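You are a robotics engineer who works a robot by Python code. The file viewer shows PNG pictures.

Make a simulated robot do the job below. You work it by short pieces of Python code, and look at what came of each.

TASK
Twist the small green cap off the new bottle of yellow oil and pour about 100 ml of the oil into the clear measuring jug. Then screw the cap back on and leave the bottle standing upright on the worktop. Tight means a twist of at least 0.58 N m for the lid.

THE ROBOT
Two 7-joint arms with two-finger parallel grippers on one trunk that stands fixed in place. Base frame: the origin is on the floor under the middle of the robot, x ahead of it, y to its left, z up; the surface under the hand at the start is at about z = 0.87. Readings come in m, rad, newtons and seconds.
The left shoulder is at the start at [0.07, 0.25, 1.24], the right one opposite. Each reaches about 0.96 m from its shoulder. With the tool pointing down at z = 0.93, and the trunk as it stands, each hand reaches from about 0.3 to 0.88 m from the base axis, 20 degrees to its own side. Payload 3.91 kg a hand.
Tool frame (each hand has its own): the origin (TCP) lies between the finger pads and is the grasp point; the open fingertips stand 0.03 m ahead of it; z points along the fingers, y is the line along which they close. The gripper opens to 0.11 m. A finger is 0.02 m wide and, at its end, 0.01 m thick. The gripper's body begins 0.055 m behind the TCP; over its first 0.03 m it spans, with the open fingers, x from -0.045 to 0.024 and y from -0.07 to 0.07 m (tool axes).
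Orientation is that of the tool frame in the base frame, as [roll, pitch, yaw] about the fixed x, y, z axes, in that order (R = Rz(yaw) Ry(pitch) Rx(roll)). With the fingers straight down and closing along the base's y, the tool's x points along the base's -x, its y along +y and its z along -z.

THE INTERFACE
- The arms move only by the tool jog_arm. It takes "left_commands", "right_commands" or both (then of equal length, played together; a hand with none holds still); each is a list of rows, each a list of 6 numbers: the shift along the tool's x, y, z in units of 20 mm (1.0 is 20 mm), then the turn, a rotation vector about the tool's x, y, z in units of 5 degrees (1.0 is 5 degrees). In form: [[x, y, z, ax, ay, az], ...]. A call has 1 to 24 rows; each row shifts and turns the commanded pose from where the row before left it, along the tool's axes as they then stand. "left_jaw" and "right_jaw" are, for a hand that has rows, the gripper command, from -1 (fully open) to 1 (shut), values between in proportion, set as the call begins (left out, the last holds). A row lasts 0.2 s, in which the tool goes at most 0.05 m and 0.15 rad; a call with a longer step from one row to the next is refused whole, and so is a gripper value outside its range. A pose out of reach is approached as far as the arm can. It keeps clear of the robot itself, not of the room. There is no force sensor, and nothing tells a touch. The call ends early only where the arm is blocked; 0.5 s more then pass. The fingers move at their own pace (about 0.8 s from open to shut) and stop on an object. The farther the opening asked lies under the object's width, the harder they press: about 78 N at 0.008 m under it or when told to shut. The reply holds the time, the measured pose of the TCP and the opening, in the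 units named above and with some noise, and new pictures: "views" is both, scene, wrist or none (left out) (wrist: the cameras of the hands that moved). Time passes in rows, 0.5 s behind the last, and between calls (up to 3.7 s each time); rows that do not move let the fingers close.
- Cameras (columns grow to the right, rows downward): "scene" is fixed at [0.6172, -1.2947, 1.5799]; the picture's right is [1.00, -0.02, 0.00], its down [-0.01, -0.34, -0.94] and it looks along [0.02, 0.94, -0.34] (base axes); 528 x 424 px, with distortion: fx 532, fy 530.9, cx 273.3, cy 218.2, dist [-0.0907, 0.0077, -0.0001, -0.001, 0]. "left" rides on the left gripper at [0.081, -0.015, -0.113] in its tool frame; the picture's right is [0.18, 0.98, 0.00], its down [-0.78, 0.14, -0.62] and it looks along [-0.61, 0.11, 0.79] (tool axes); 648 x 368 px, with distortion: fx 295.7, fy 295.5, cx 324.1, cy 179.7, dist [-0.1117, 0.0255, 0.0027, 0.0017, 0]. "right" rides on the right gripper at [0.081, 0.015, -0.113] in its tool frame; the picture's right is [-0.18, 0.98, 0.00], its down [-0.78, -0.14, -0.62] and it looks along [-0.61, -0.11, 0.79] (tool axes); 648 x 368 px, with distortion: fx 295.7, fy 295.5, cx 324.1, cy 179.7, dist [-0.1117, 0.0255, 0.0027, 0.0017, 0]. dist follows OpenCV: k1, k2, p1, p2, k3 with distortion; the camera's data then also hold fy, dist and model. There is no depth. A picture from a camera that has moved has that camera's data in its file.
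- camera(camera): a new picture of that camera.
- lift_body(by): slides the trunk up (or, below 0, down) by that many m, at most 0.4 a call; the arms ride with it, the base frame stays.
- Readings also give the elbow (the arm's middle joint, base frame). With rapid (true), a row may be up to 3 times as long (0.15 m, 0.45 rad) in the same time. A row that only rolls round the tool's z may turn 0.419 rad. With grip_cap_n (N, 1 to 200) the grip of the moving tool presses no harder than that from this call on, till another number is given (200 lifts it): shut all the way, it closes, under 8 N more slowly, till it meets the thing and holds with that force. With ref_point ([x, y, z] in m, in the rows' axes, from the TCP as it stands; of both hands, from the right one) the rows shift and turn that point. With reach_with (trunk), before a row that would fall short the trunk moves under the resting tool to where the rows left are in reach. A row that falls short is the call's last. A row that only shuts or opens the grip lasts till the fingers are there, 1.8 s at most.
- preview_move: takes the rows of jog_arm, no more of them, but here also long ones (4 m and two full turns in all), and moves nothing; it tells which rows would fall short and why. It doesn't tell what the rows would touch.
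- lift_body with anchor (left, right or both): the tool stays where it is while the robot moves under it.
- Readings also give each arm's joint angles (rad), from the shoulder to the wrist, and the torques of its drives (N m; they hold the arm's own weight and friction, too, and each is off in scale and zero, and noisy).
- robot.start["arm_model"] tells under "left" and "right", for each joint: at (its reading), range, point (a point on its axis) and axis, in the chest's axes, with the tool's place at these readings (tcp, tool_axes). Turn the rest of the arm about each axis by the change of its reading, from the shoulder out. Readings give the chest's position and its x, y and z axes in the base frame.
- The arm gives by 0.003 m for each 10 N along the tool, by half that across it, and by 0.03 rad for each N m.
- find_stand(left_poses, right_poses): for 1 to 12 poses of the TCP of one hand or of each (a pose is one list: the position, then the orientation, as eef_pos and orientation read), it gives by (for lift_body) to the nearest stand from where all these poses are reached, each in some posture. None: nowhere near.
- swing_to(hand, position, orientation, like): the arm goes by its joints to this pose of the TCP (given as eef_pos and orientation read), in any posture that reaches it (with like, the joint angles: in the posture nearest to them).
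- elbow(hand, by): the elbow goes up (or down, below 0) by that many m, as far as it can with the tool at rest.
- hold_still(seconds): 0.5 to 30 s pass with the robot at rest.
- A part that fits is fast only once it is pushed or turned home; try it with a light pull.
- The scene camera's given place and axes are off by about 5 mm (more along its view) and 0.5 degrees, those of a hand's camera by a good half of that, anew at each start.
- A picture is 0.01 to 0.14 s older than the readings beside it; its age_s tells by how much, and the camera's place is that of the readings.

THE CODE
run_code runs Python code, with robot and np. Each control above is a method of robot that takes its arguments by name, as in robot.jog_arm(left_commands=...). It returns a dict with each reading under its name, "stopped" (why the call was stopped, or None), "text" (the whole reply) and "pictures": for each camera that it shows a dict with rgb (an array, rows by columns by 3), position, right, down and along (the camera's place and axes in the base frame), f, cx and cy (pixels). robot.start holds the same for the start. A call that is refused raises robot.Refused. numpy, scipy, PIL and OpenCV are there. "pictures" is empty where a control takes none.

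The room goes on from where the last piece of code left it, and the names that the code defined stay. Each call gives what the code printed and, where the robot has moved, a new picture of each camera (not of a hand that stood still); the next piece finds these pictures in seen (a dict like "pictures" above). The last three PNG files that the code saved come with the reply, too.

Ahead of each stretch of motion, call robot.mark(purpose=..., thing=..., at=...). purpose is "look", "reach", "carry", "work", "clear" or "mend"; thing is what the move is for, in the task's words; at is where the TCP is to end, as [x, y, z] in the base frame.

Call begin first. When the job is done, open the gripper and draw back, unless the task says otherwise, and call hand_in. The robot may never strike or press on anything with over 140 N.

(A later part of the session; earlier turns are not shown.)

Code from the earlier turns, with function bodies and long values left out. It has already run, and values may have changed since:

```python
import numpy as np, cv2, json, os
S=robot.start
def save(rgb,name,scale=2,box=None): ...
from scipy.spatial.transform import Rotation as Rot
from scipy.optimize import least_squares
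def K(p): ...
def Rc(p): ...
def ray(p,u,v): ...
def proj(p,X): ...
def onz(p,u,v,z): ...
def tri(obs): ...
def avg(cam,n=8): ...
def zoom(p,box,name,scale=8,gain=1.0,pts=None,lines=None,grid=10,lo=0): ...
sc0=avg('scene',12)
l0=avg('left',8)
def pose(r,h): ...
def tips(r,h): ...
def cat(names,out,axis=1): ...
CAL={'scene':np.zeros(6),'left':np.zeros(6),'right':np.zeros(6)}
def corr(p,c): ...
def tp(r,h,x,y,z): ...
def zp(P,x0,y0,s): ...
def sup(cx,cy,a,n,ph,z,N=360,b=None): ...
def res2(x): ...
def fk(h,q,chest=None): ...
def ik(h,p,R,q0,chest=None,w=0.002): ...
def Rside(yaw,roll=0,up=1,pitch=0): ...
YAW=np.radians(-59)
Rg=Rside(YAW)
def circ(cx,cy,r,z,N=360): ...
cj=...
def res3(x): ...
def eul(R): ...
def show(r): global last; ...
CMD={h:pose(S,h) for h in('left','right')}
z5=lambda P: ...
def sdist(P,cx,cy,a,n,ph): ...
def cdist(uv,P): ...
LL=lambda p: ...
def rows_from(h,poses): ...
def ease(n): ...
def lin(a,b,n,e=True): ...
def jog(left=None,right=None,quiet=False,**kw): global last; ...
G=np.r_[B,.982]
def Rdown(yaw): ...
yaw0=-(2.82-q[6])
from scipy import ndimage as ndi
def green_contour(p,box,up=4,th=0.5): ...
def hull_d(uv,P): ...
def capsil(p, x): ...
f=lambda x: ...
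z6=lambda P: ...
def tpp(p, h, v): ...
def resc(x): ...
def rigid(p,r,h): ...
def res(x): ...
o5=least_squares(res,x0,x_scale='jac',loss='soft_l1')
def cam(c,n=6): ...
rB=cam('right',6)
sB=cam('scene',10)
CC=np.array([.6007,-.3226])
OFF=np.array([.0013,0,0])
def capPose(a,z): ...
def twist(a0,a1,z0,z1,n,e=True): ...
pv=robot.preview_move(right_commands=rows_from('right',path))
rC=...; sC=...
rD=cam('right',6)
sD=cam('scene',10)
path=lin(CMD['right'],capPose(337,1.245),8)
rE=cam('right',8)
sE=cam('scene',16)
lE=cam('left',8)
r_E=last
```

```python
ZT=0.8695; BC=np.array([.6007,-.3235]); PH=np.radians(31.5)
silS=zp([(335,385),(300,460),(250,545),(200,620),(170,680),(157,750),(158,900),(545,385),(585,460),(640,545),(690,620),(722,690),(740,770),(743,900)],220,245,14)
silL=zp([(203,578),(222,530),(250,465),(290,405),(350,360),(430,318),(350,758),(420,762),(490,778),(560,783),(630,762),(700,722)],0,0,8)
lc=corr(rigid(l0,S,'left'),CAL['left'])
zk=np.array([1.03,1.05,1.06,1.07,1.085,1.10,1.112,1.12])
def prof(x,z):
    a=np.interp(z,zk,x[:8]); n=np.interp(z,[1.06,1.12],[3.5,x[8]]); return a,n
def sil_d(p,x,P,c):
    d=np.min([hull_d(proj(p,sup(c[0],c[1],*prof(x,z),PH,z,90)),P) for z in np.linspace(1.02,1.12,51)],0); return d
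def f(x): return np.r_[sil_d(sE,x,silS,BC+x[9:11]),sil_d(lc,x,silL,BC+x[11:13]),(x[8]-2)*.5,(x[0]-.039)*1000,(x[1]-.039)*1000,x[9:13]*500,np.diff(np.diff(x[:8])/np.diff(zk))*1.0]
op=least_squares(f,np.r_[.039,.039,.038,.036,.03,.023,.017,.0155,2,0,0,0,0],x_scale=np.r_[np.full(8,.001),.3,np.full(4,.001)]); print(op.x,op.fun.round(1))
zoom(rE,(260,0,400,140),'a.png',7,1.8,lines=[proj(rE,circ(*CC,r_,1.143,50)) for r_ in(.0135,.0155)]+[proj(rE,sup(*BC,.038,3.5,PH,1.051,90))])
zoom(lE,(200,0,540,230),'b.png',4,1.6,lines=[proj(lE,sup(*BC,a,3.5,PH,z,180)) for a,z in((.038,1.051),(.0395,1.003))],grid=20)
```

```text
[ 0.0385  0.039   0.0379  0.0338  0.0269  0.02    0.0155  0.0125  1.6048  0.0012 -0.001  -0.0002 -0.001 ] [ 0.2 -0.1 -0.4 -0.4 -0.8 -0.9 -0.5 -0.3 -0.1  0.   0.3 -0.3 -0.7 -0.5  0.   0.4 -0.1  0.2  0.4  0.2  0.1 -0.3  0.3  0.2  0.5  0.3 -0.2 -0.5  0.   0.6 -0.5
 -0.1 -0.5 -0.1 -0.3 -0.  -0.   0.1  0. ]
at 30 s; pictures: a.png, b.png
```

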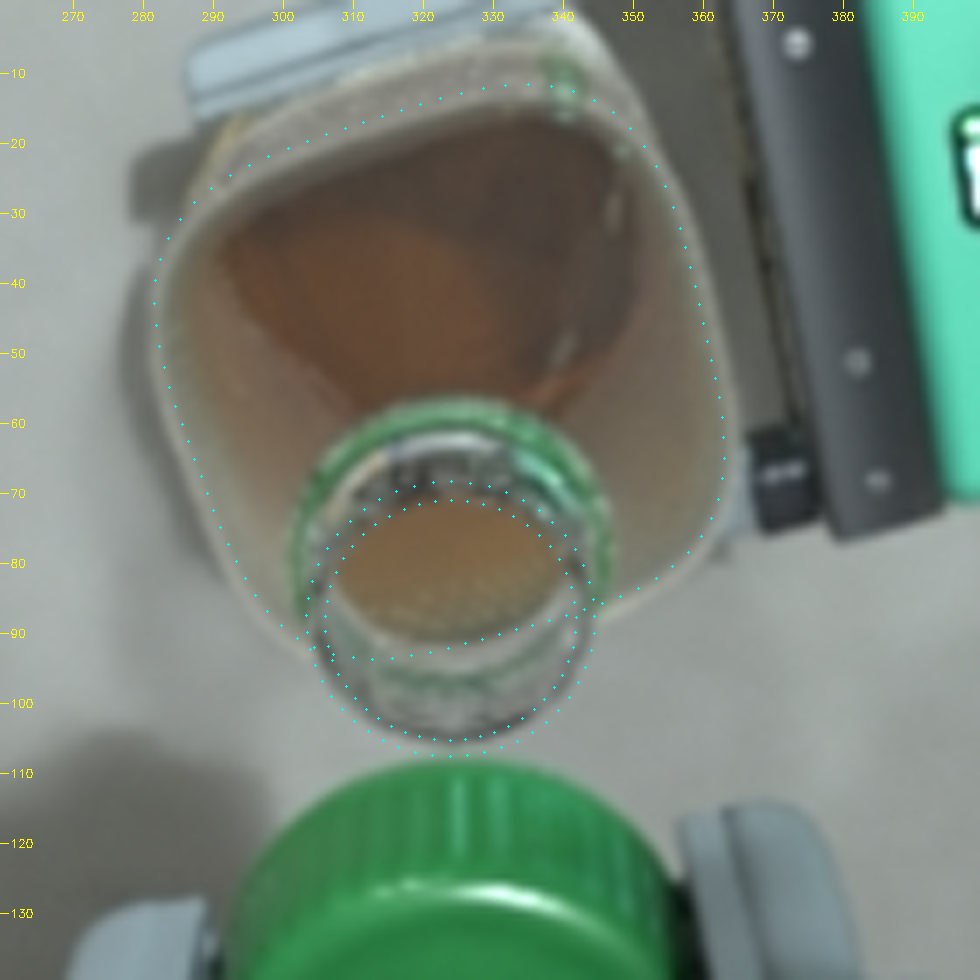

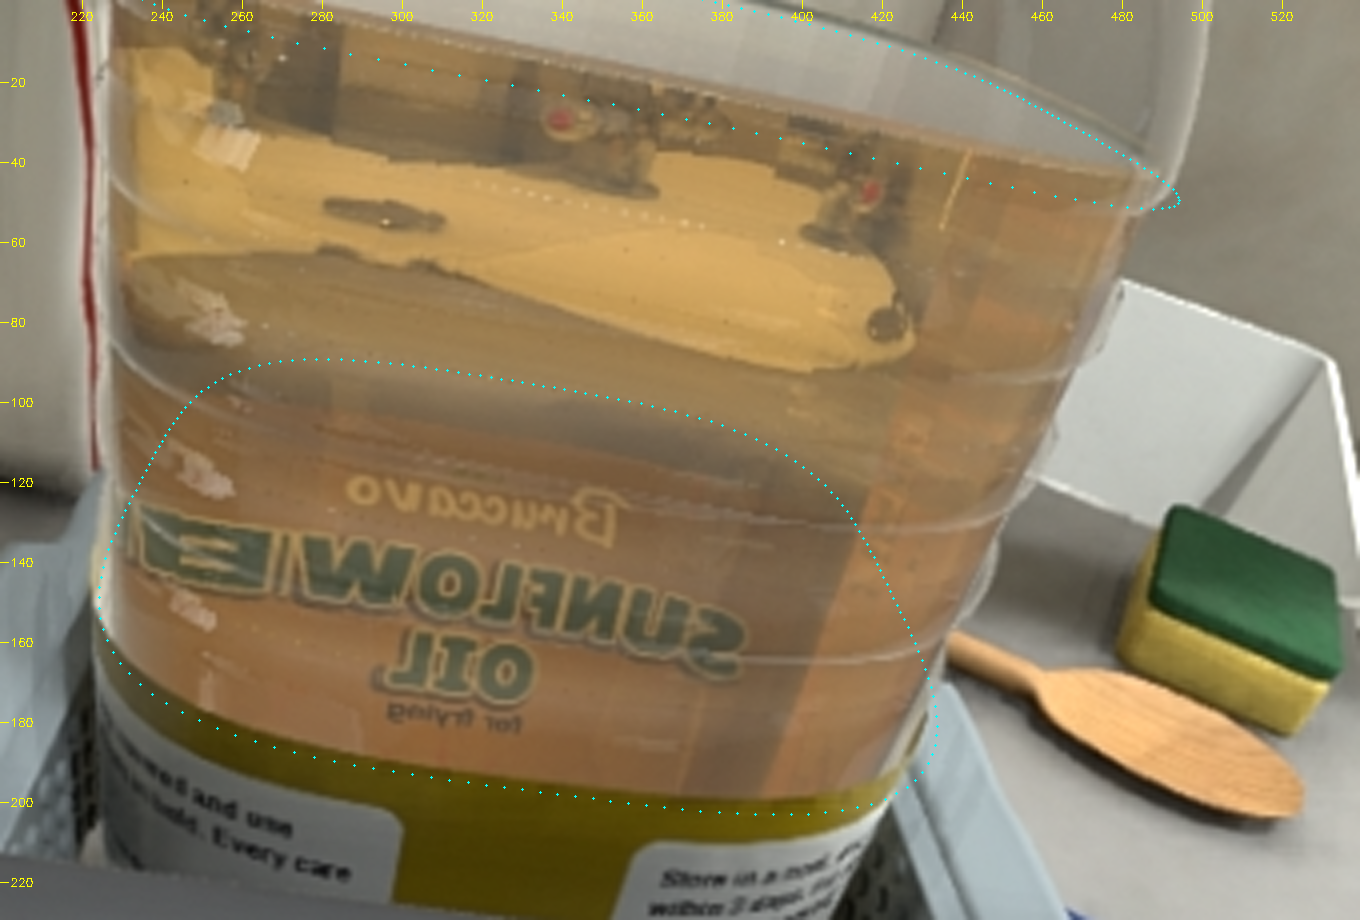

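```python
HL=1.143-ZT; RL=.0135
hk=np.array([0,.008,1.05-ZT,1.06-ZT,1.07-ZT,1.085-ZT,1.10-ZT,1.112-ZT,1.12-ZT,HL])
ak=np.array([.033,.039,.039,.0379,.0338,.0269,.020,.016,.015,.015]); nk=np.array([3.6,3.6,3.6,3.5,3.2,2.7,2.3,2,2,2])
def vox(wall=.0017,d=.001):
    g=np.arange(-.04+d/2,.04,d); hs=np.arange(.002+d/2,HL,d); U,V=np.meshgrid(g,g,indexing='ij'); out=[]
    for h in hs:
        a=np.interp(h,hk,ak)-wall;n=np.interp(h,hk,nk); out.append(((np.abs(U)**n+np.abs(V)**n)<a**n).sum(1))
    return g,hs,np.array(out)*d**3*1e6
g,hs,Wv=vox()
def vol(th,head=0):
    t=np.radians(th); Z=hs[:,None]*np.cos(t)-g[None,:]*np.sin(t); zl=HL*np.cos(t)-RL*np.sin(t)+head
    return (Wv*np.clip((zl-Z)/.001+.5,0,1)).sum()
V0=Wv[hs<1.0522-ZT].sum(); print('V0',V0,'full',Wv.sum())
for th in range(60,90,2): print(th,[round(V0-vol(th,h)) for h in(0,.002,.004,.006)])
print('jug',o5.x[35:].reshape(-1,3)[5])
sc=corr(sc0,CAL['scene'])
cj=[(sc if i in(0,2) else lc,k,P) for i,(p,k,P) in enumerate(cj)]
o3=least_squares(res3,[.885,-.119,.044,.056,1.01],x_scale=.001,diff_step=1e-4,loss='soft_l1');print(o3.x,o3.fun.round(1));J=o3.x
# jug marks
def oncone(p,u,v,near=True,r0=.0465,r1=None):
    d=ray(p,u,v); ts=np.linspace(1.2,1.6,8001); X=p['position']+ts[:,None]*d
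    rr=r0+(X[:,2]-ZT)*((J[3]-.001)-r0)/(J[4]-ZT); e=np.linalg.norm(X[:,:2]-J[:2],axis=1)-rr
    i=np.where(np.diff(np.sign(e))!=0)[0]; return X[i[0] if near else i[-1]]
for u,v in zp([(480,451),(470,496),(475,546),(462,595),(465,644),(448,698),(450,748)],330,245,10): print(round(u,1),round(v,1),oncone(sc,u,v))
zoom(sE,(330,245,430,345),'b.png',10,3,lo=40,lines=[proj(sE,circ(J[0],J[1],J[2],ZT+.003,60)),proj(sE,circ(J[0],J[1],J[3],J[4],60))])
```

```text
V0 912.384 full 1086.632
60 [-155, -161, -165, -167]
62 [-147, -155, -161, -166]
64 [-137, -146, -154, -161]
66 [-125, -135, -145, -153]
68 [-109, -121, -132, -143]
70 [-90, -103, -117, -129]
72 [-65, -81, -96, -111]
74 [-34, -52, -70, -87]
76 [8, -15, -36, -56]
78 [63, 36, 10, -14]
80 [141, 108, 76, 46]
82 [231, 197, 163, 129]
84 [324, 290, 256, 221]
86 [416, 383, 349, 314]
88 [508, 475, 441, 407]
jug [ 0.8874 -0.1205  0.8735]
[ 0.8876 -0.1192  0.0418  0.0592  1.0168] [0.3 0.2 0.5 0.5 0.5 0.1 0.4 0.4 0.3 0.  0.6 0.6 0.5 0.7 0.3 0.2 0.9 0.7 0.5 0.9 0.8 0.4 0.3 0.4 0.8 0.  0.  0.1 0.6 0.3 0.2 0.3 0.1 0.9 0. ]
377.6 289.6 [ 0.8969 -0.1746  0.9915]
376.6 294.2 [ 0.8957 -0.1738  0.9791]
377.0 299.2 [ 0.8984 -0.1722  0.9647]
375.8 304.0 [ 0.8964 -0.1715  0.951 ]
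376.0 309.0 [ 0.8986 -0.1699  0.9366]
374.4 314.4 [ 0.8958 -0.1692  0.9213]
374.6 319.4 [ 0.8978 -0.1676  0.9063]
at 30 s; pictures: b.png
```

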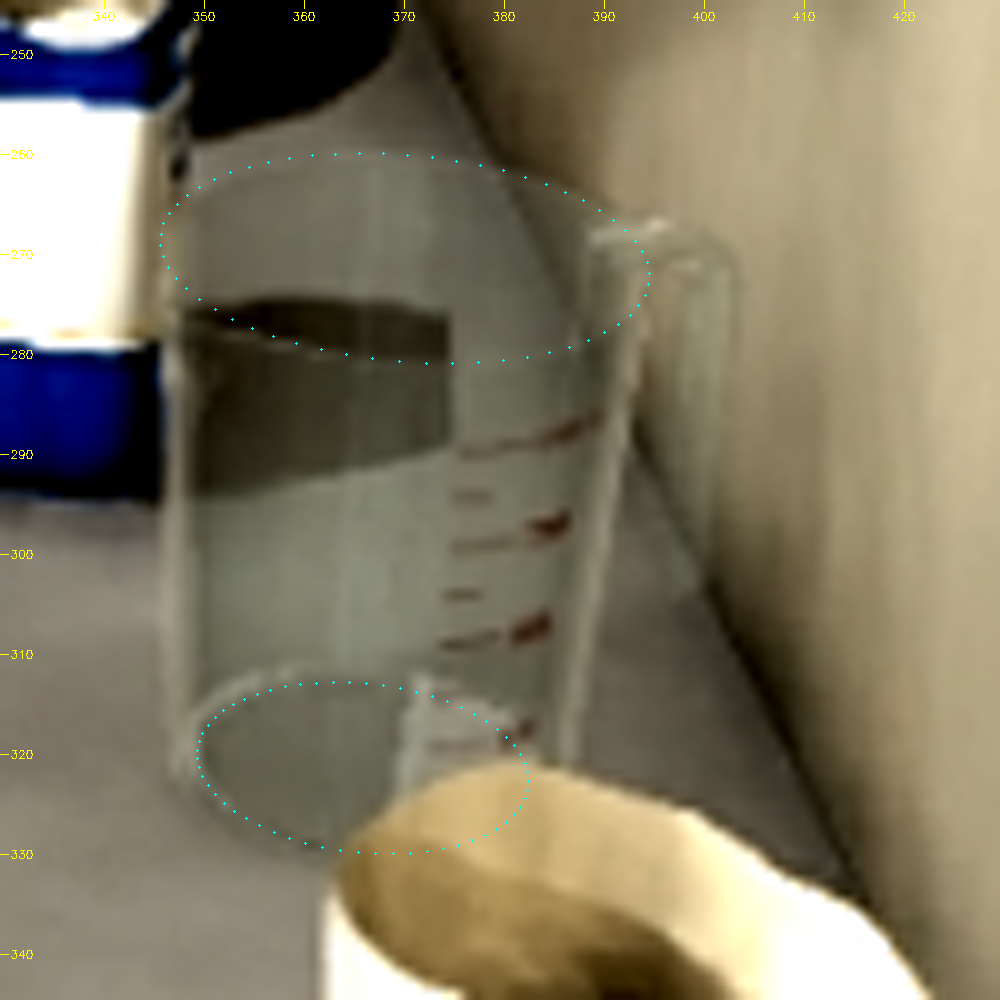

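```python
pd=np.array([np.cos(YAW+np.pi/2),np.sin(YAW+np.pi/2),0])
pG,RG=pose(r_E,'left')
mouthT=Rg.T@(np.r_[CC,1.143]-G); print('mouth in tool',mouthT)
lipT=mouthT+[0,-RL,0]
JC=np.array([J[0],J[1],0])
def pourPose(th):
    R=Rside(YAW,-np.radians(th)); z=np.interp(th,[60,66,76,85],[1.085,1.077,1.063,1.055]); back=np.interp(th,[60,66,74],[.02,.016,.012])
    return (JC-back*pd+[0,0,z]-R@lipT,R)
bp=np.vstack([sup(0,0,np.interp(h,hk,ak)+(.003 if .245<h<.256 else 0),np.interp(h,hk,nk),0,h,48) for h in np.linspace(0,HL,70)])
bT=np.c_[bp[:,2]-(G[2]-ZT),bp[:,0]+mouthT[1],bp[:,1]+mouthT[2]]
spout=onz(lc,202,180,J[4]); print('spout',spout,np.linalg.norm(spout[:2]-J[:2]),np.degrees(np.arctan2(*(spout[:2]-J[:2])[::-1])))
rim=np.r_[circ(J[0],J[1],J[3]+.002,J[4],90),[spout]]
from scipy.spatial import cKDTree
def clr(P):
    W=P[0]+bT@P[1].T; return W[:,2].min()-ZT,cKDTree(W).query(rim)[0].min(),cKDTree(W).query([[.6015,-.3217,1.213]])[0].min()
def carryPath(n,th=66):
    P3=pourPose(th)[0]; P0=G; P1=G+[0,0,.055]; P2=P3-.07*pd+[0,0,.005]; out=[]
    for s in ease(n):
        p=(1-s)**3*P0+3*(1-s)**2*s*P1+3*(1-s)*s*s*P2+s**3*P3
        u=np.clip((s-.08)/.92,0,1); a=th*(u**1.35)
        out.append((p,Rside(YAW,-np.radians(a))))
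    return out
path=carryPath(24)
for P,row in zip(path,rows_from('left',path)): print(P[0],np.round(clr(P),3),np.round(row,2))
for th in(70,74,77,80,83): print(th,pourPose(th)[0],np.round(clr(pourPose(th)),3))
print(robot.preview_move(left_commands=rows_from('left',path))['text'])
print(robot.preview_move(left_commands=rows_from('left',path[1::2]+[pourPose(t) for t in(70,75,80,84)]))['text'])
```

```text
mouth in tool [ 0.161   0.0005 -0.001 ]
spout [ 0.8137 -0.1389  1.0168] 0.0764004668444314 -165.0980571270439
[ 0.6017 -0.3232  0.9827] [0.001 0.241 0.071] [ 0.04 -0.   -0.    0.    0.    0.  ]
[ 0.6018 -0.3231  0.9848] [0.003 0.241 0.069] [ 0.1 -0.  -0.   0.   0.   0. ]
[ 0.6021 -0.3229  0.988 ] [0.006 0.24  0.066] [ 0.16 -0.02 -0.    0.    0.    0.  ]
[ 0.6028 -0.3222  0.9922] [0.01  0.239 0.062] [ 0.21 -0.05 -0.01  0.    0.    0.  ]
[ 0.6042 -0.3208  0.9971] [0.015 0.237 0.056] [ 0.24 -0.1  -0.02 -0.    0.   -0.09]
[ 0.6067 -0.3184  1.0023] [0.019 0.233 0.049] [ 0.26 -0.16 -0.04 -0.    0.   -0.29]
[ 0.6103 -0.3149  1.0075] [0.023 0.228 0.044] [ 0.27 -0.24 -0.06  0.   -0.   -0.42]
[ 0.6155 -0.3101  1.0124] [0.027 0.22  0.045] [ 0.27 -0.33 -0.07  0.    0.   -0.55]
[ 0.6221 -0.3039  1.0167] [0.031 0.209 0.053] [ 0.27 -0.41 -0.09 -0.   -0.   -0.66]
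[ 0.6302 -0.2964  1.0203] [0.034 0.196 0.07 ] [ 0.27 -0.5  -0.11 -0.   -0.   -0.77]
[ 0.6397 -0.2879  1.0232] [0.037 0.18  0.092] [ 0.29 -0.57 -0.12  0.   -0.   -0.86]
[ 0.6502 -0.2785  1.0252] [0.039 0.162 0.114] [ 0.31 -0.63 -0.13  0.    0.   -0.93]
[ 0.6616 -0.2687  1.0264] [0.042 0.143 0.129] [ 0.34 -0.66 -0.13  0.    0.   -0.99]
[ 0.6733 -0.2588  1.027 ] [0.045 0.123 0.144] [ 0.38 -0.66 -0.12 -0.   -0.   -1.02]
[ 0.685  -0.2492  1.027 ] [0.049 0.103 0.162] [ 0.41 -0.63 -0.11 -0.   -0.   -1.02]
[ 0.6963 -0.2402  1.0267] [0.053 0.084 0.178] [ 0.43 -0.57 -0.09  0.    0.   -1.  ]
[ 0.7068 -0.2321  1.0262] [0.057 0.067 0.191] [ 0.43 -0.5  -0.07 -0.   -0.   -0.96]
[ 0.7163 -0.2251  1.0256] [0.062 0.052 0.2  ] [ 0.41 -0.42 -0.06  0.   -0.   -0.89]
[ 0.7246 -0.2193  1.0249] [0.065 0.039 0.205] [ 0.38 -0.33 -0.04  0.    0.   -0.79]
[ 0.7315 -0.2146  1.0244] [0.069 0.029 0.208] [ 0.33 -0.25 -0.02 -0.    0.   -0.68]
[ 0.7368 -0.2111  1.0239] [0.072 0.021 0.209] [ 0.27 -0.18 -0.01  0.   -0.   -0.55]
[ 0.7407 -0.2087  1.0236] [0.074 0.015 0.209] [ 0.19 -0.12 -0.    0.    0.   -0.4 ]
[ 0.743  -0.2073  1.0234] [0.076 0.012 0.208] [ 0.12 -0.07 -0.   -0.    0.   -0.25]
[ 0.7438 -0.2068  1.0233] [0.076 0.011 0.208] [ 0.04 -0.02 -0.    0.   -0.   -0.08]
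70 [ 0.7426 -0.2075  1.0285] [0.087 0.011 0.196]
74 [ 0.7421 -0.2078  1.0339] [0.099 0.011 0.184]
77 [ 0.7408 -0.2086  1.0385] [0.108 0.012 0.174]
80 [ 0.74   -0.2091  1.0442] [0.119 0.014 0.163]
83 [ 0.7395 -0.2094  1.05  ] [0.13  0.016 0.153]
every row is in reach
every row is in reach
at 30 s; pictures: scene
```

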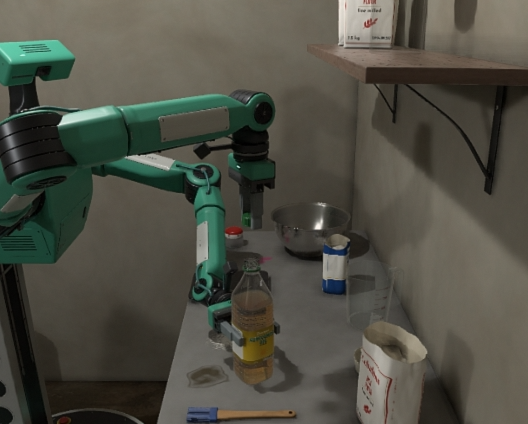

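```python
def pourPose(th):
    R=Rside(YAW,-np.radians(th)); z=np.interp(th,[60,66,76,85],[1.094,1.085,1.070,1.060]); back=np.interp(th,[60,66,74],[.02,.016,.012])
    return (JC-back*pd+[0,0,z]-R@lipT,R)
path=carryPath(24); print(np.min([clr(P) for P in path],0),[np.round(clr(pourPose(t))[1],3) for t in(66,72,78,82)])
robot.mark(purpose='carry',thing='bottle of oil',at=list(path[-1][0]))
r=jog(left=path)
sF=cam('scene',10); lF=cam('left',4); r_F=last
def bottleW(r): 
    p,R=pose(r,'left'); return p,R
p,R=bottleW(last); print('tilt',np.degrees(np.arccos(R[2,0])),'lip',p+R@lipT)
mouth=np.array([p+R@(mouthT+[0,.015*np.cos(a),.015*np.sin(a)]) for a in np.linspace(0,6.28,30)])
zoom(sF,(255,210,425,350),'a.png',7,2,lines=[proj(sF,mouth),proj(sF,circ(J[0],J[1],J[3],J[4],60))])
```

```text
[0.0007 0.0163 0.0435] [np.float64(0.016), np.float64(0.016), np.float64(0.018), np.float64(0.02)]
t 35.6 stopped None
  left [ 0.742  -0.2055  1.0312] w 0.0765  err(mm) [-1.8  1.3 -0.1] rot(deg,tool) [-0.18 -0.06  0.06] 
    q [0.96, 0.026, -1.093, 1.124, -1.309, 0.138, 0.15] tau [30.68, -6.93, 10.65, 10.96, 0.68, -1.62, 0.47] elb [0.4015, 0.2431, 1.0197]
  right [ 0.603  -0.3218  1.2461] w 0.0352  err(mm) [1.1 0.2 1.1] rot(deg,tool) [-0.09 -0.    0.2 ] 
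    q [-0.866, 2.318, 1.061, 1.597, -1.115, 1.602, -2.918] tau [19.51, 8.09, 8.76, -3.76, 0.05, -0.04, 0.1] elb [0.2941, -0.5328, 1.418]
tilt 65.93577260450543 lip [ 0.8721 -0.1264  1.085 ]
at 36 s; pictures: scene, left, a.png
```

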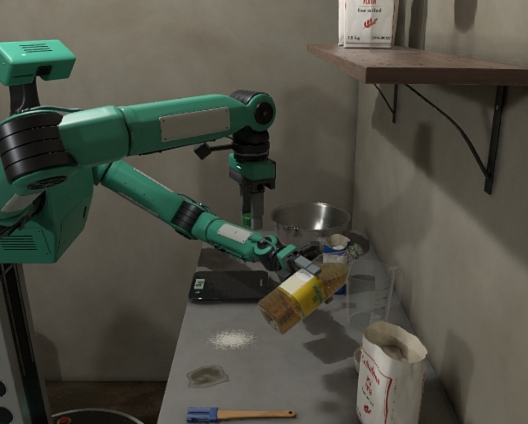

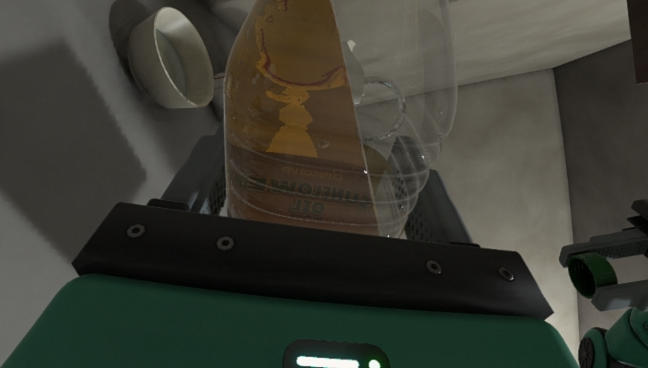

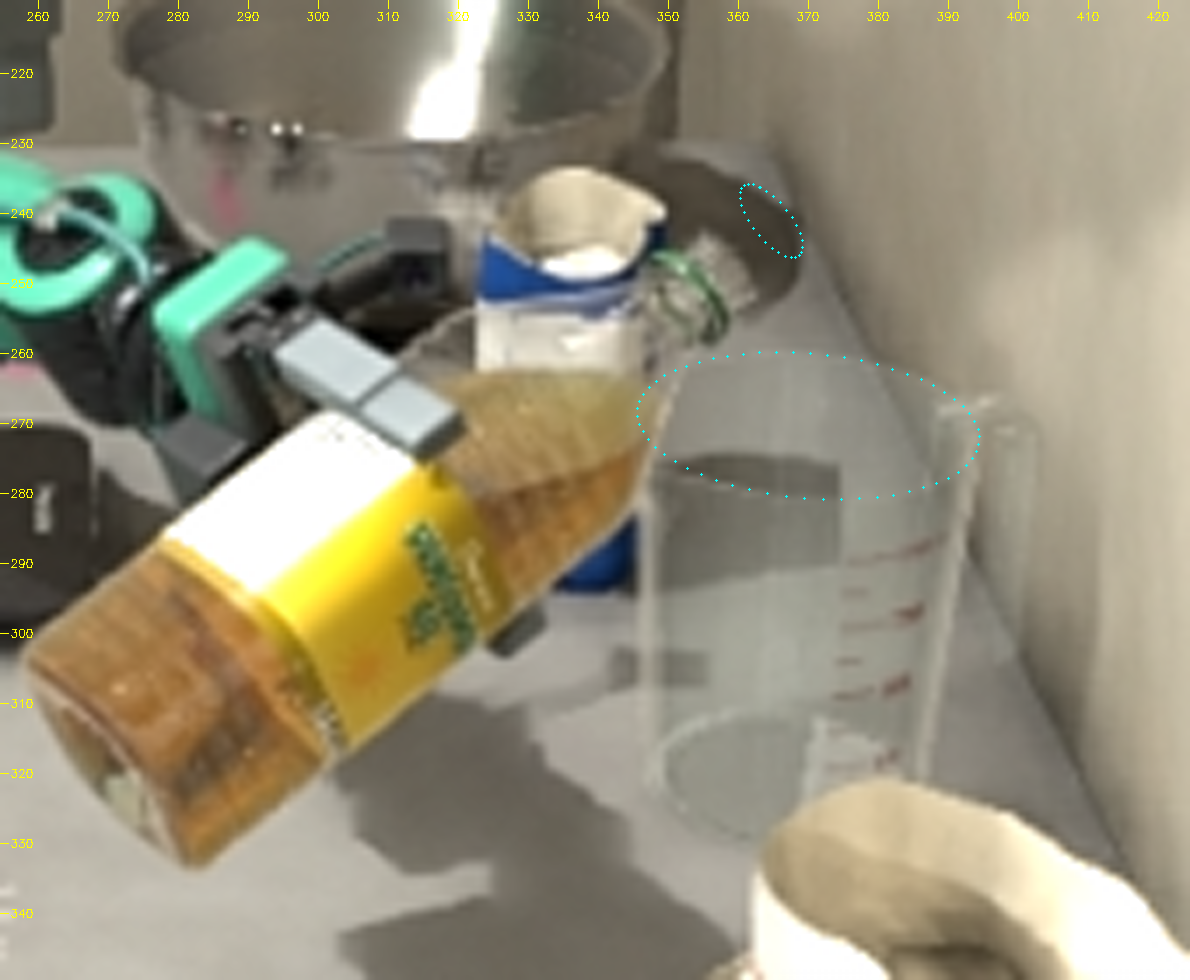

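```python
def bmodel(r,x,hlist=None,N=48):
    # x: shift (tool x,y,z), rotvec (tool) of bottle about TCP
    p,R=pose(r,'left'); D=Rot.from_rotvec(x[3:6]).as_matrix(); out=[]
    for h,a,n in hlist:
        q=sup(0,0,a,n,0,h,N); T=np.c_[q[:,2]-(G[2]-ZT),q[:,0]+mouthT[1],q[:,1]+mouthT[2]]
        out.append(p+((T@D.T)+x[:3])@R.T)
    return out
HLs=[(0.004,.037,3.6),(.925-ZT,.039,3.6),(1.003-ZT,.039,3.6),(1.06-ZT,.0379,3.5),(1.085-ZT,.0269,2.7),(1.123-ZT,.0175,2),(HL,.015,2)]
xb=np.array([-.024,0,0,0,0,0])
zoom(sF,(250,230,380,340),'a.png',9,2,lines=[proj(sF,c) for c in bmodel(r_F,xb,HLs)])
zoom(lF,(180,0,500,250),'b.png',4,2.5,lines=[proj(lF,c) for c in bmodel(r_F,xb,HLs[2:5],120)],grid=20)
print(robot.camera(camera='left')['pictures']['left']['age_s'])
```

```text
0.025
at 36 s; pictures: a.png, b.png
```

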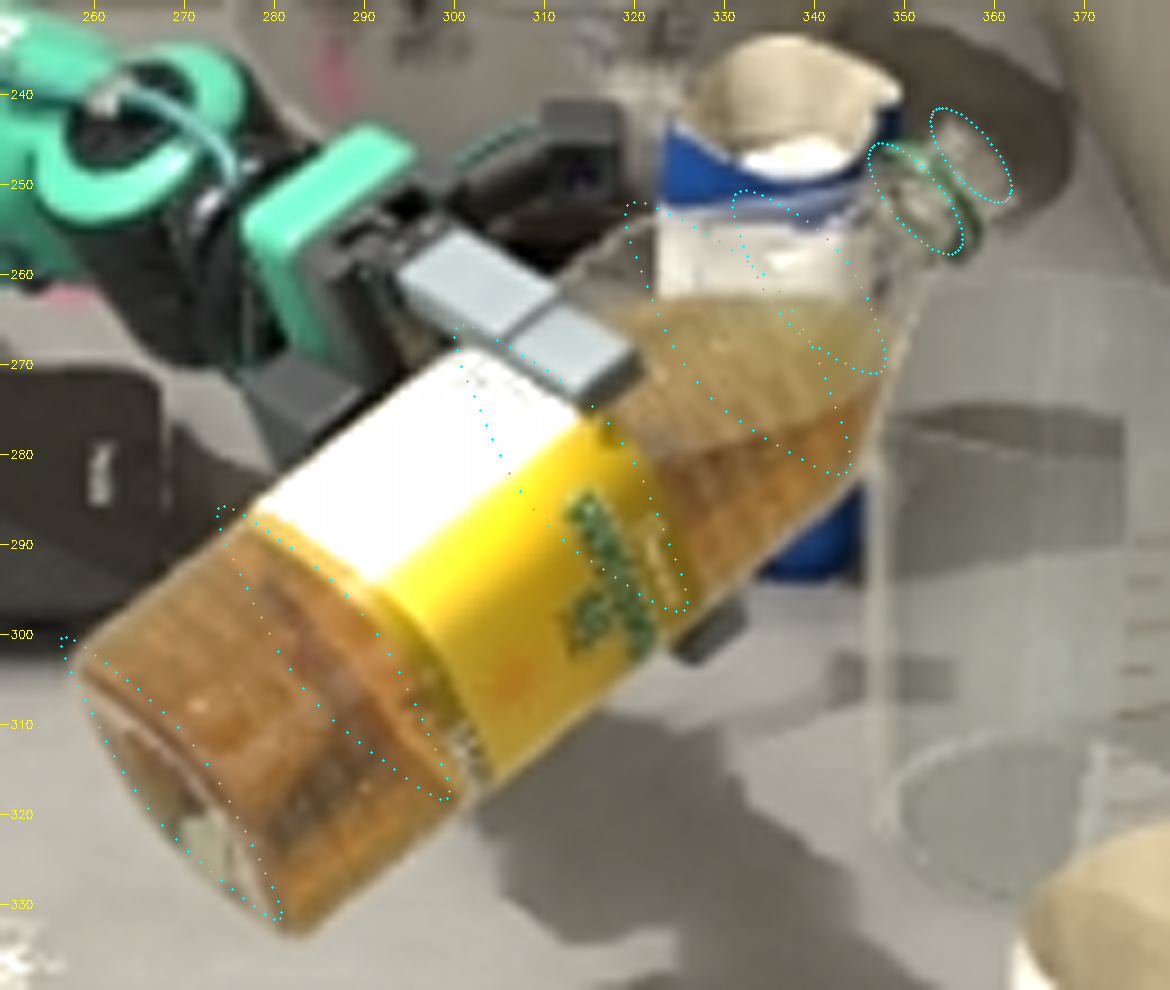

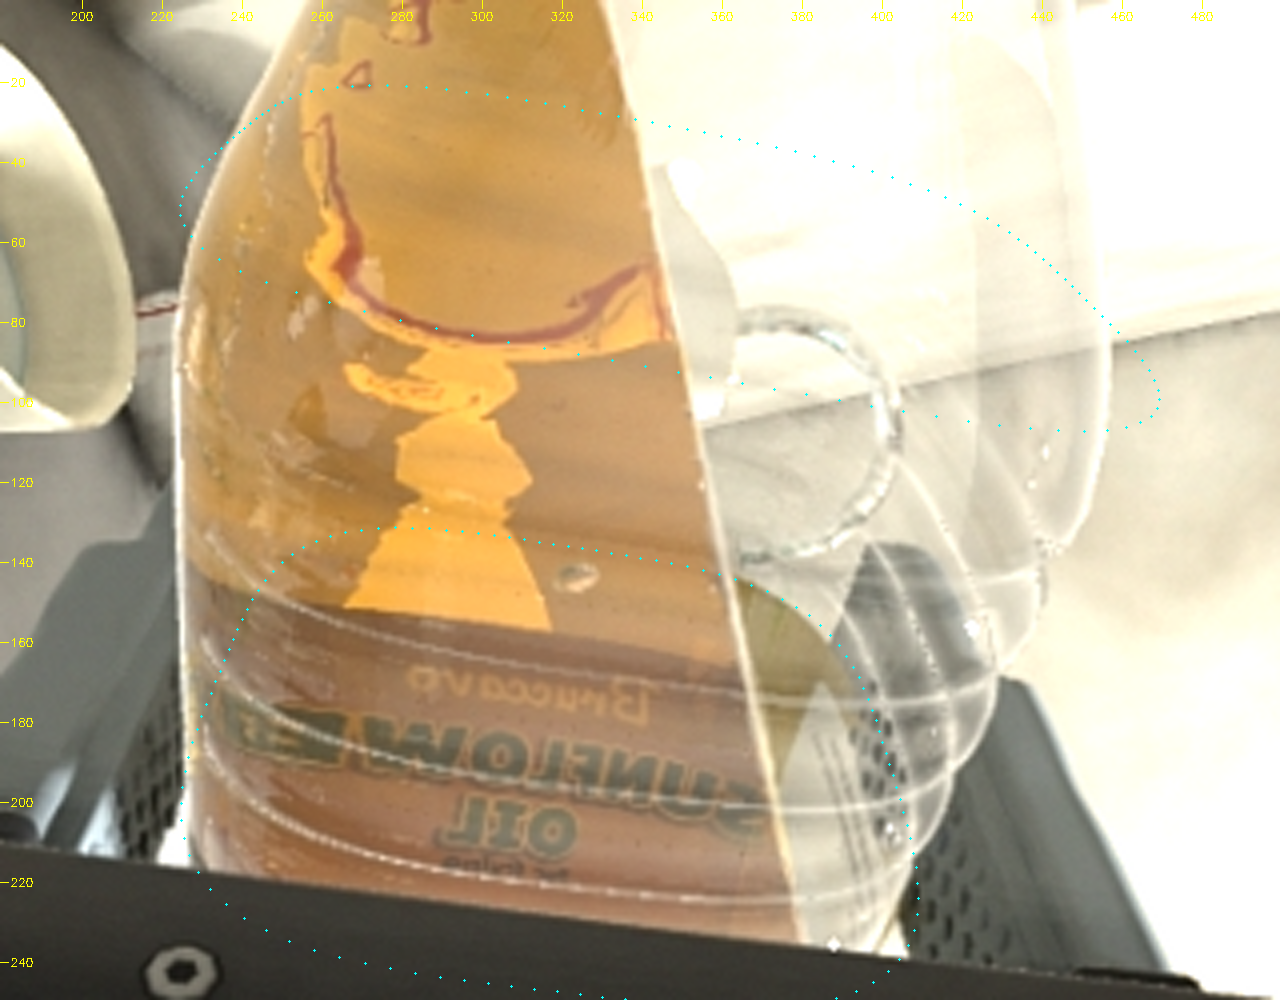

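```python
zoom(sF,(270,230,380,320),'a.png',9,2,pts=proj(sF,tips(r_F,'left')))
def hitb(pc,r,u,v,slide,wall=.0017):
    p,R=pose(r,'left'); d=ray(pc,u,v); ts=np.arange(.03,.2,.0001); X=pc['position']+ts[:,None]*d; T=(X-p)@R
    h=T[:,0]+slide+(G[2]-ZT); a=np.interp(h,hk,ak)-wall; n=np.interp(h,hk,nk)
    e=(np.abs(T[:,1]-mouthT[1])**n+np.abs(T[:,2]-mouthT[2])**n)**(1/n)-a
    i=np.argmax(e<0); return X[i],h[i]
p,R=pose(r_F,'left'); lip=p+R@(lipT-[.024,0,0]); print('lip',lip)
for u,v in zp([(607,0),(650,210),(690,400),(735,620),(775,820),(797,930)],180,0,4): X,h=hitb(lF,r_F,u,v,.024); print(X,round(h,4),'head',round(X[2]-lip[2],4))
from scipy.optimize import brentq
print('model head',brentq(lambda h:vol(65.94,h)-V0,-.05,.02))
for u,v in zp([(300,5),(600,55),(900,120),(1100,170)],200,0,4): print(hitb(lE,r_E,u,v,0))
```

```text
lip [ 0.8533 -0.1376  1.0752]
[ 0.7868 -0.1449  1.0523] 0.2086 head -0.023
[ 0.7746 -0.1464  1.0521] 0.1983 head -0.0231
[ 0.7633 -0.149   1.0521] 0.1883 head -0.0231
[ 0.7489 -0.1567  1.0521] 0.1733 head -0.0231
[ 0.732  -0.1671  1.052 ] 0.1552 head -0.0232
[ 0.7201 -0.1753  1.052 ] 0.142 head -0.0232
model head -0.018710298326208123
(array([ 0.6011, -0.2809,  1.0529]), np.float64(0.1831413231910365))
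(array([ 0.5866, -0.2879,  1.0533]), np.float64(0.18352751146243795))
(array([ 0.5722, -0.2966,  1.0532]), np.float64(0.1834655859854814))
(array([ 0.562 , -0.3057,  1.0528]), np.float64(0.1830536904099992))
at 36 s; pictures: a.png
```

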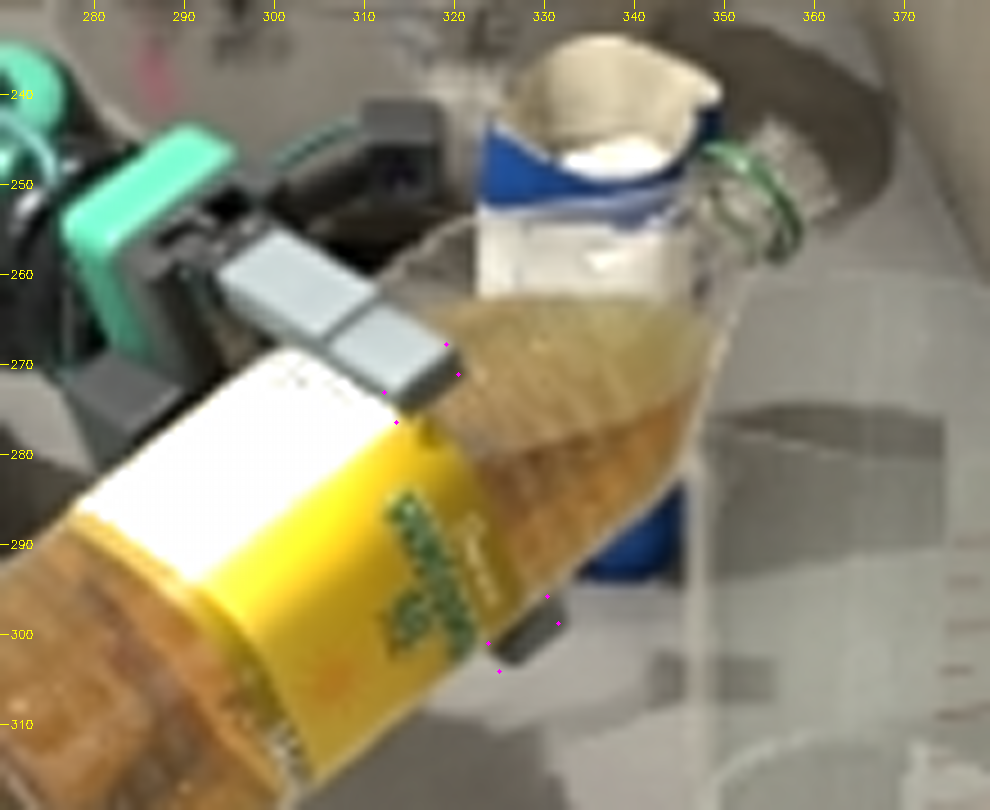

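```python
SL=.025
lipT=mouthT+[-SL,-RL,.002]; bT=np.c_[bp[:,2]-(G[2]-ZT)-SL,bp[:,0]+mouthT[1],bp[:,1]+mouthT[2]+.002]
TP=JC-.010*pd+[0,0,1.068]-Rside(YAW,-np.radians(79.5))@lipT
def pp(th): return (TP.copy(),Rside(YAW,-np.radians(th)))
print(TP)
for th in(70,73,76,79,82,85): P=pp(th); print(th,np.round(clr(P),3),P[0]+P[1]@lipT)
path=lin(CMD['left'],pp(73),8); print(np.min([clr(P) for P in path],0))
assert np.min([clr(P)[1] for P in path])>.012
robot.mark(purpose='work',thing='oil into the measuring jug',at=list(TP))
r=jog(left=path,grip_cap_n=65)
sG=cam('scene',12); lG=cam('left',4); r_G=last
p,R=bottleW(last); print('tilt',np.degrees(np.arccos(R[2,0])),'lip',p+R@lipT)
xb=np.array([-SL,0,.002,0,0,0])
zoom(sG,(255,225,410,340),'a.png',8,2,lines=[proj(sG,c) for c in bmodel(r_G,xb,HLs)]+[proj(sG,circ(J[0],J[1],J[3],J[4],60))])
zoom(lG,(180,0,500,250),'b.png',4,1.8,grid=20)
```

```text
[ 0.7618 -0.1936  1.056 ]
70 [0.106 0.026 0.179] [ 0.8757 -0.1264  1.0903]
73 [0.112 0.023 0.172] [ 0.8771 -0.1255  1.0833]
76 [0.118 0.021 0.166] [ 0.8781 -0.1249  1.0763]
79 [0.124 0.019 0.159] [ 0.8789 -0.1244  1.0692]
82 [0.13  0.017 0.154] [ 0.8793 -0.1242  1.0621]
85 [0.137 0.015 0.148] [ 0.8794 -0.1241  1.0549]
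[0.0755 0.0229 0.172 ]
t 38.2 stopped None
  left [ 0.7628 -0.193   1.0544] w 0.0747  err(mm) [ 1.   0.6 -1.6] rot(deg,tool) [-0.15 -0.17  0.13] 
    q [1.016, 0.045, -1.098, 1.11, -1.253, 0.166, 0.265] tau [32.74, -6.9, 11.04, 9.79, 0.83, -1.73, 0.52] elb [0.415, 0.2505, 1.0375]
  right [ 0.6031 -0.3218  1.246 ] w 0.0352  err(mm) [1.2 0.2 1. ] rot(deg,tool) [-0.09  0.11  0.2 ] 
    q [-0.866, 2.318, 1.061, 1.597, -1.115, 1.602, -2.918] tau [19.7, 7.68, 8.9, -3.89, 0.04, 0.03, 0.1] elb [0.2941, -0.5328, 1.418]
tilt 72.8685619255884 lip [ 0.8782 -0.1253  1.0821]
at 39 s; pictures: scene, left, a.png, b.png
```

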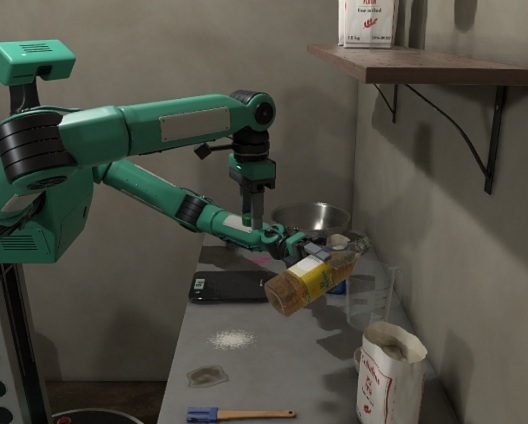

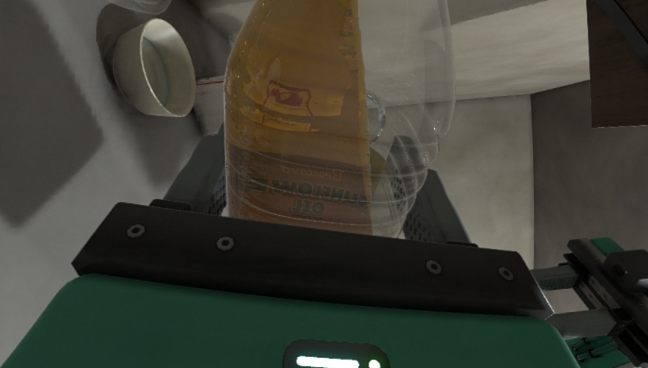

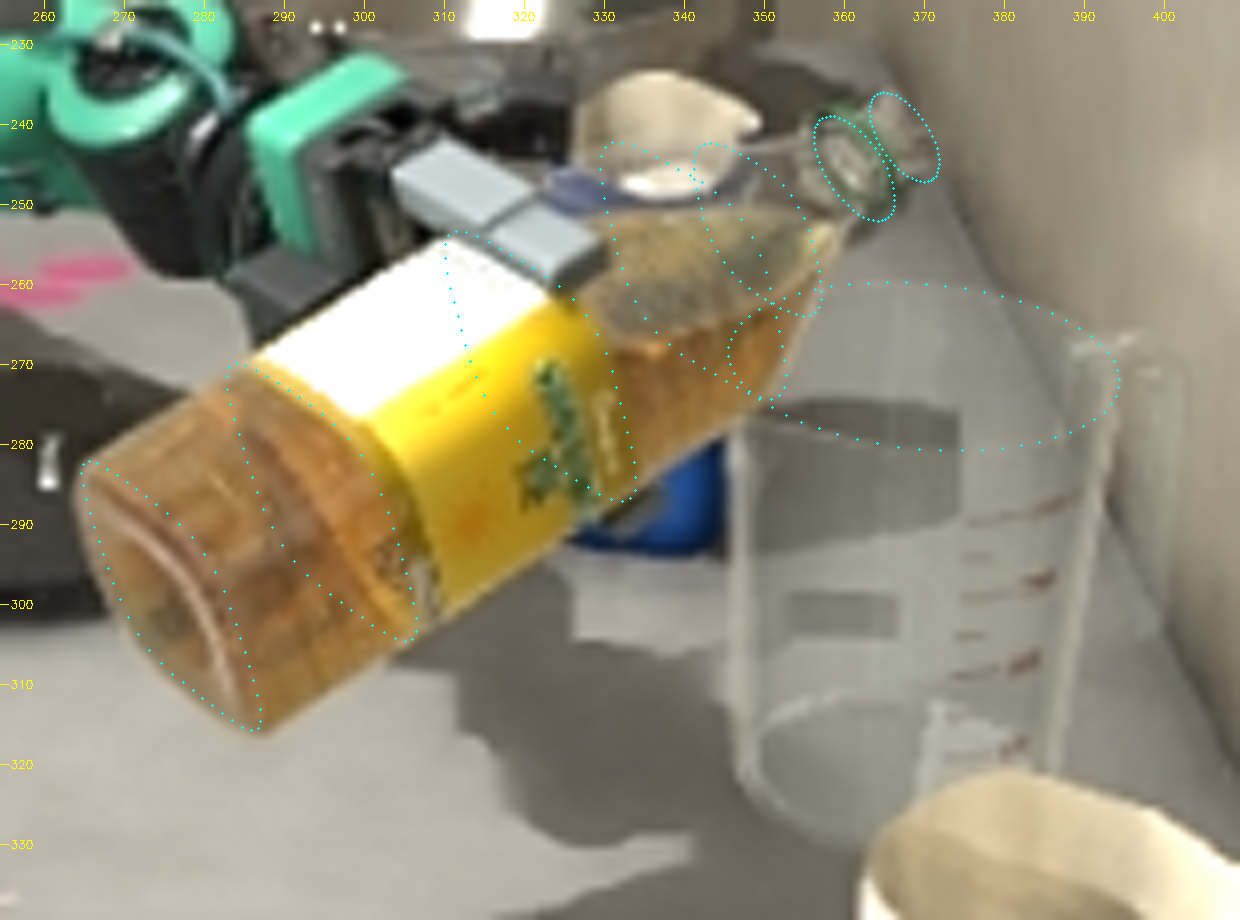

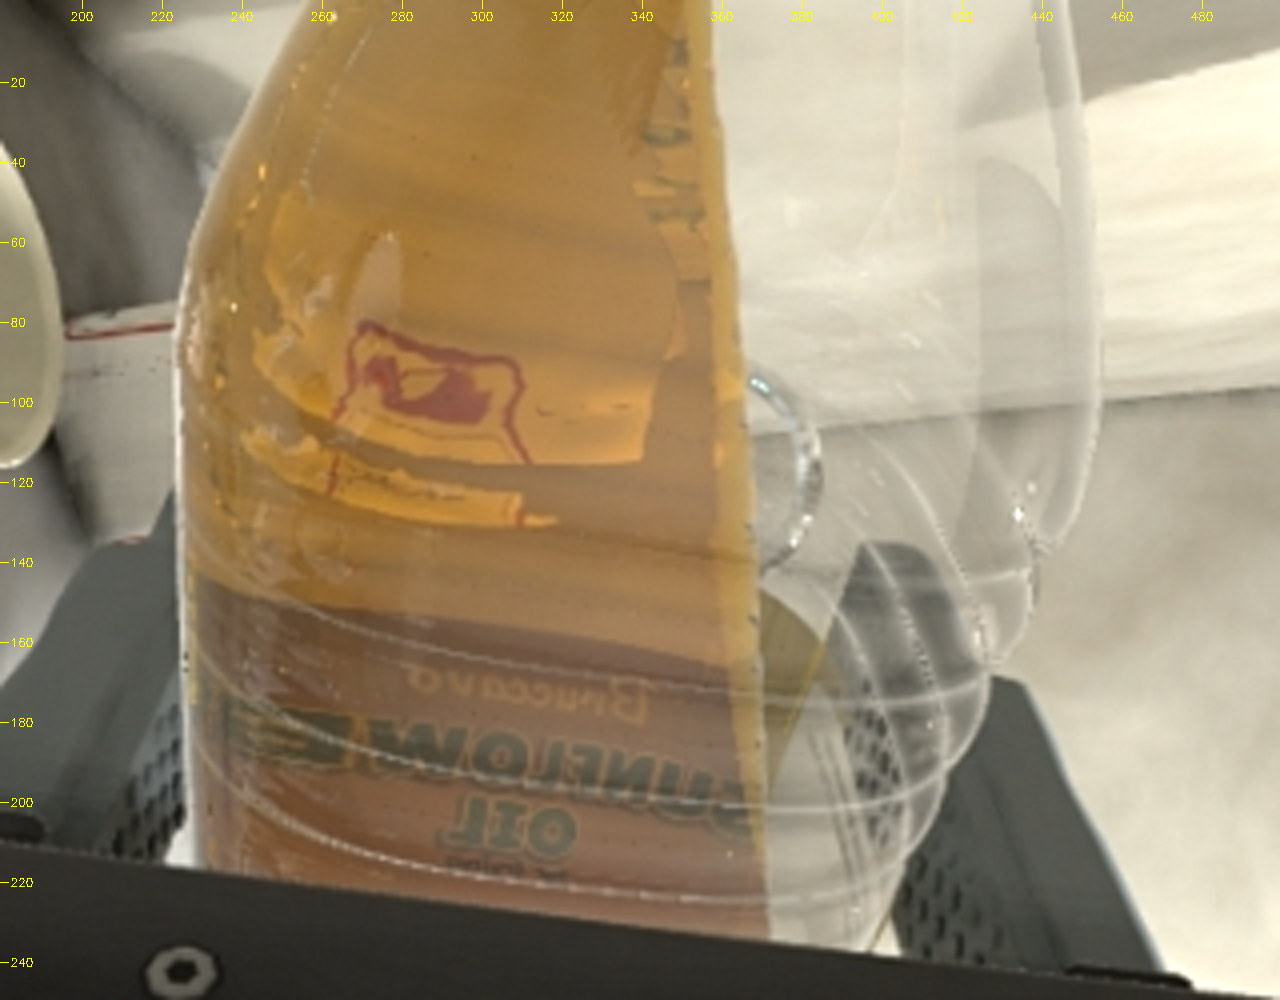

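```python
def f32(p): return p.get('f32',p['rgb'].astype(float))
def oil_line(pc,r,rows=range(8,132,8)):
    f=ndi.gaussian_filter(f32(pc),(1.5,.6,0)); c=(f[...,0]-f[...,2])/(f.sum(2)/3+5); out=[]
    for v in rows:
        row=c[v,290:420]; hi=np.median(row[:20]); lo=np.median(row[-25:]); t=lo+.4*(hi-lo)
        i=np.where(row>t)[0][-1]; 
        if i>=len(row)-1: continue
        u=290+i+(row[i]-t)/(row[i]-row[i+1]); out.append((u,v))
    return np.array(out)
def head_of(pc,r):
    p,R=pose(r,'left'); lip=p+R@lipT; z=np.array([hitb(pc,r,u,v,SL)[0][2]-lip[2] for u,v in oil_line(pc,r)])
    return np.degrees(np.arccos(R[2,0])),np.median(z),np.std(z)
for pc,r_ in((lF,r_F),(lG,r_G)):
    th,h,s=head_of(pc,r_); hm=brentq(lambda h:vol(th,h)-V0,-.05,.02); print(th,h,s,'model',hm,'diff',h-hm,'V',vol(th,h))
th,h,s=head_of(lG,r_G); VG=vol(th,h); print('VG',VG)
for t in range(74,85): print(t,[round(VG-vol(t,h)) for h in(0,.002,.004,.006)])
def jugV(z): # ml below level z
    r0=.0425; r1=r0+(z-.8735)*(.0572-r0)/(J[4]-.8735); return np.pi*(z-.8735)*(r0*r0+r0*r1+r1*r1)/3*1e6
print([round(jugV(z)) for z in(.9063,.9213,.9366,.951,.9647,.979,.9915)])
def jugr(z): return .0425+(z-.8735)*(.0572-.0425)/(J[4]-.8735)
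for V in(0,25,50,75,100,125):
    z=brentq(lambda z:jugV(z)-V,.87,1); uv=proj(sG,circ(J[0],J[1],jugr(z),z)); print(V,round(z,4),uv[:,1].min(),uv[:,1].max())
```

```text
65.93577260450543 -0.02278900818985874 0.00023536603344656812 model -0.01871796220413496 diff -0.004071045985723779 V 878.4306810755963
72.8685619255884 -0.009300025795537015 0.0001214674186541333 model -0.00560897332552587 diff -0.003691052470011145 V 874.7646649053999
VG 874.7646649053999
74 [-71, -90, -108, -125]
75 [-52, -73, -92, -111]
76 [-30, -52, -74, -94]
77 [-4, -29, -52, -75]
78 [26, -2, -27, -52]
79 [61, 31, 3, -25]
80 [103, 71, 39, 8]
81 [148, 114, 81, 48]
82 [194, 160, 126, 92]
83 [240, 206, 172, 137]
84 [286, 252, 218, 184]
[201, 304, 415, 527, 640, 764, 878]
0 0.8735 312.2738496984507 329.6910428878358
25 0.8779 310.7330481972599 328.2697518593917
50 0.8821 309.22095259753354 326.8729953840796
75 0.8863 307.7361681506898 325.49958748186924
100 0.8904 306.2774064456379 324.14843229372457
125 0.8945 304.8434745365359 322.8185148882353
at 39 s; pictures: none, as the robot has not moved
```

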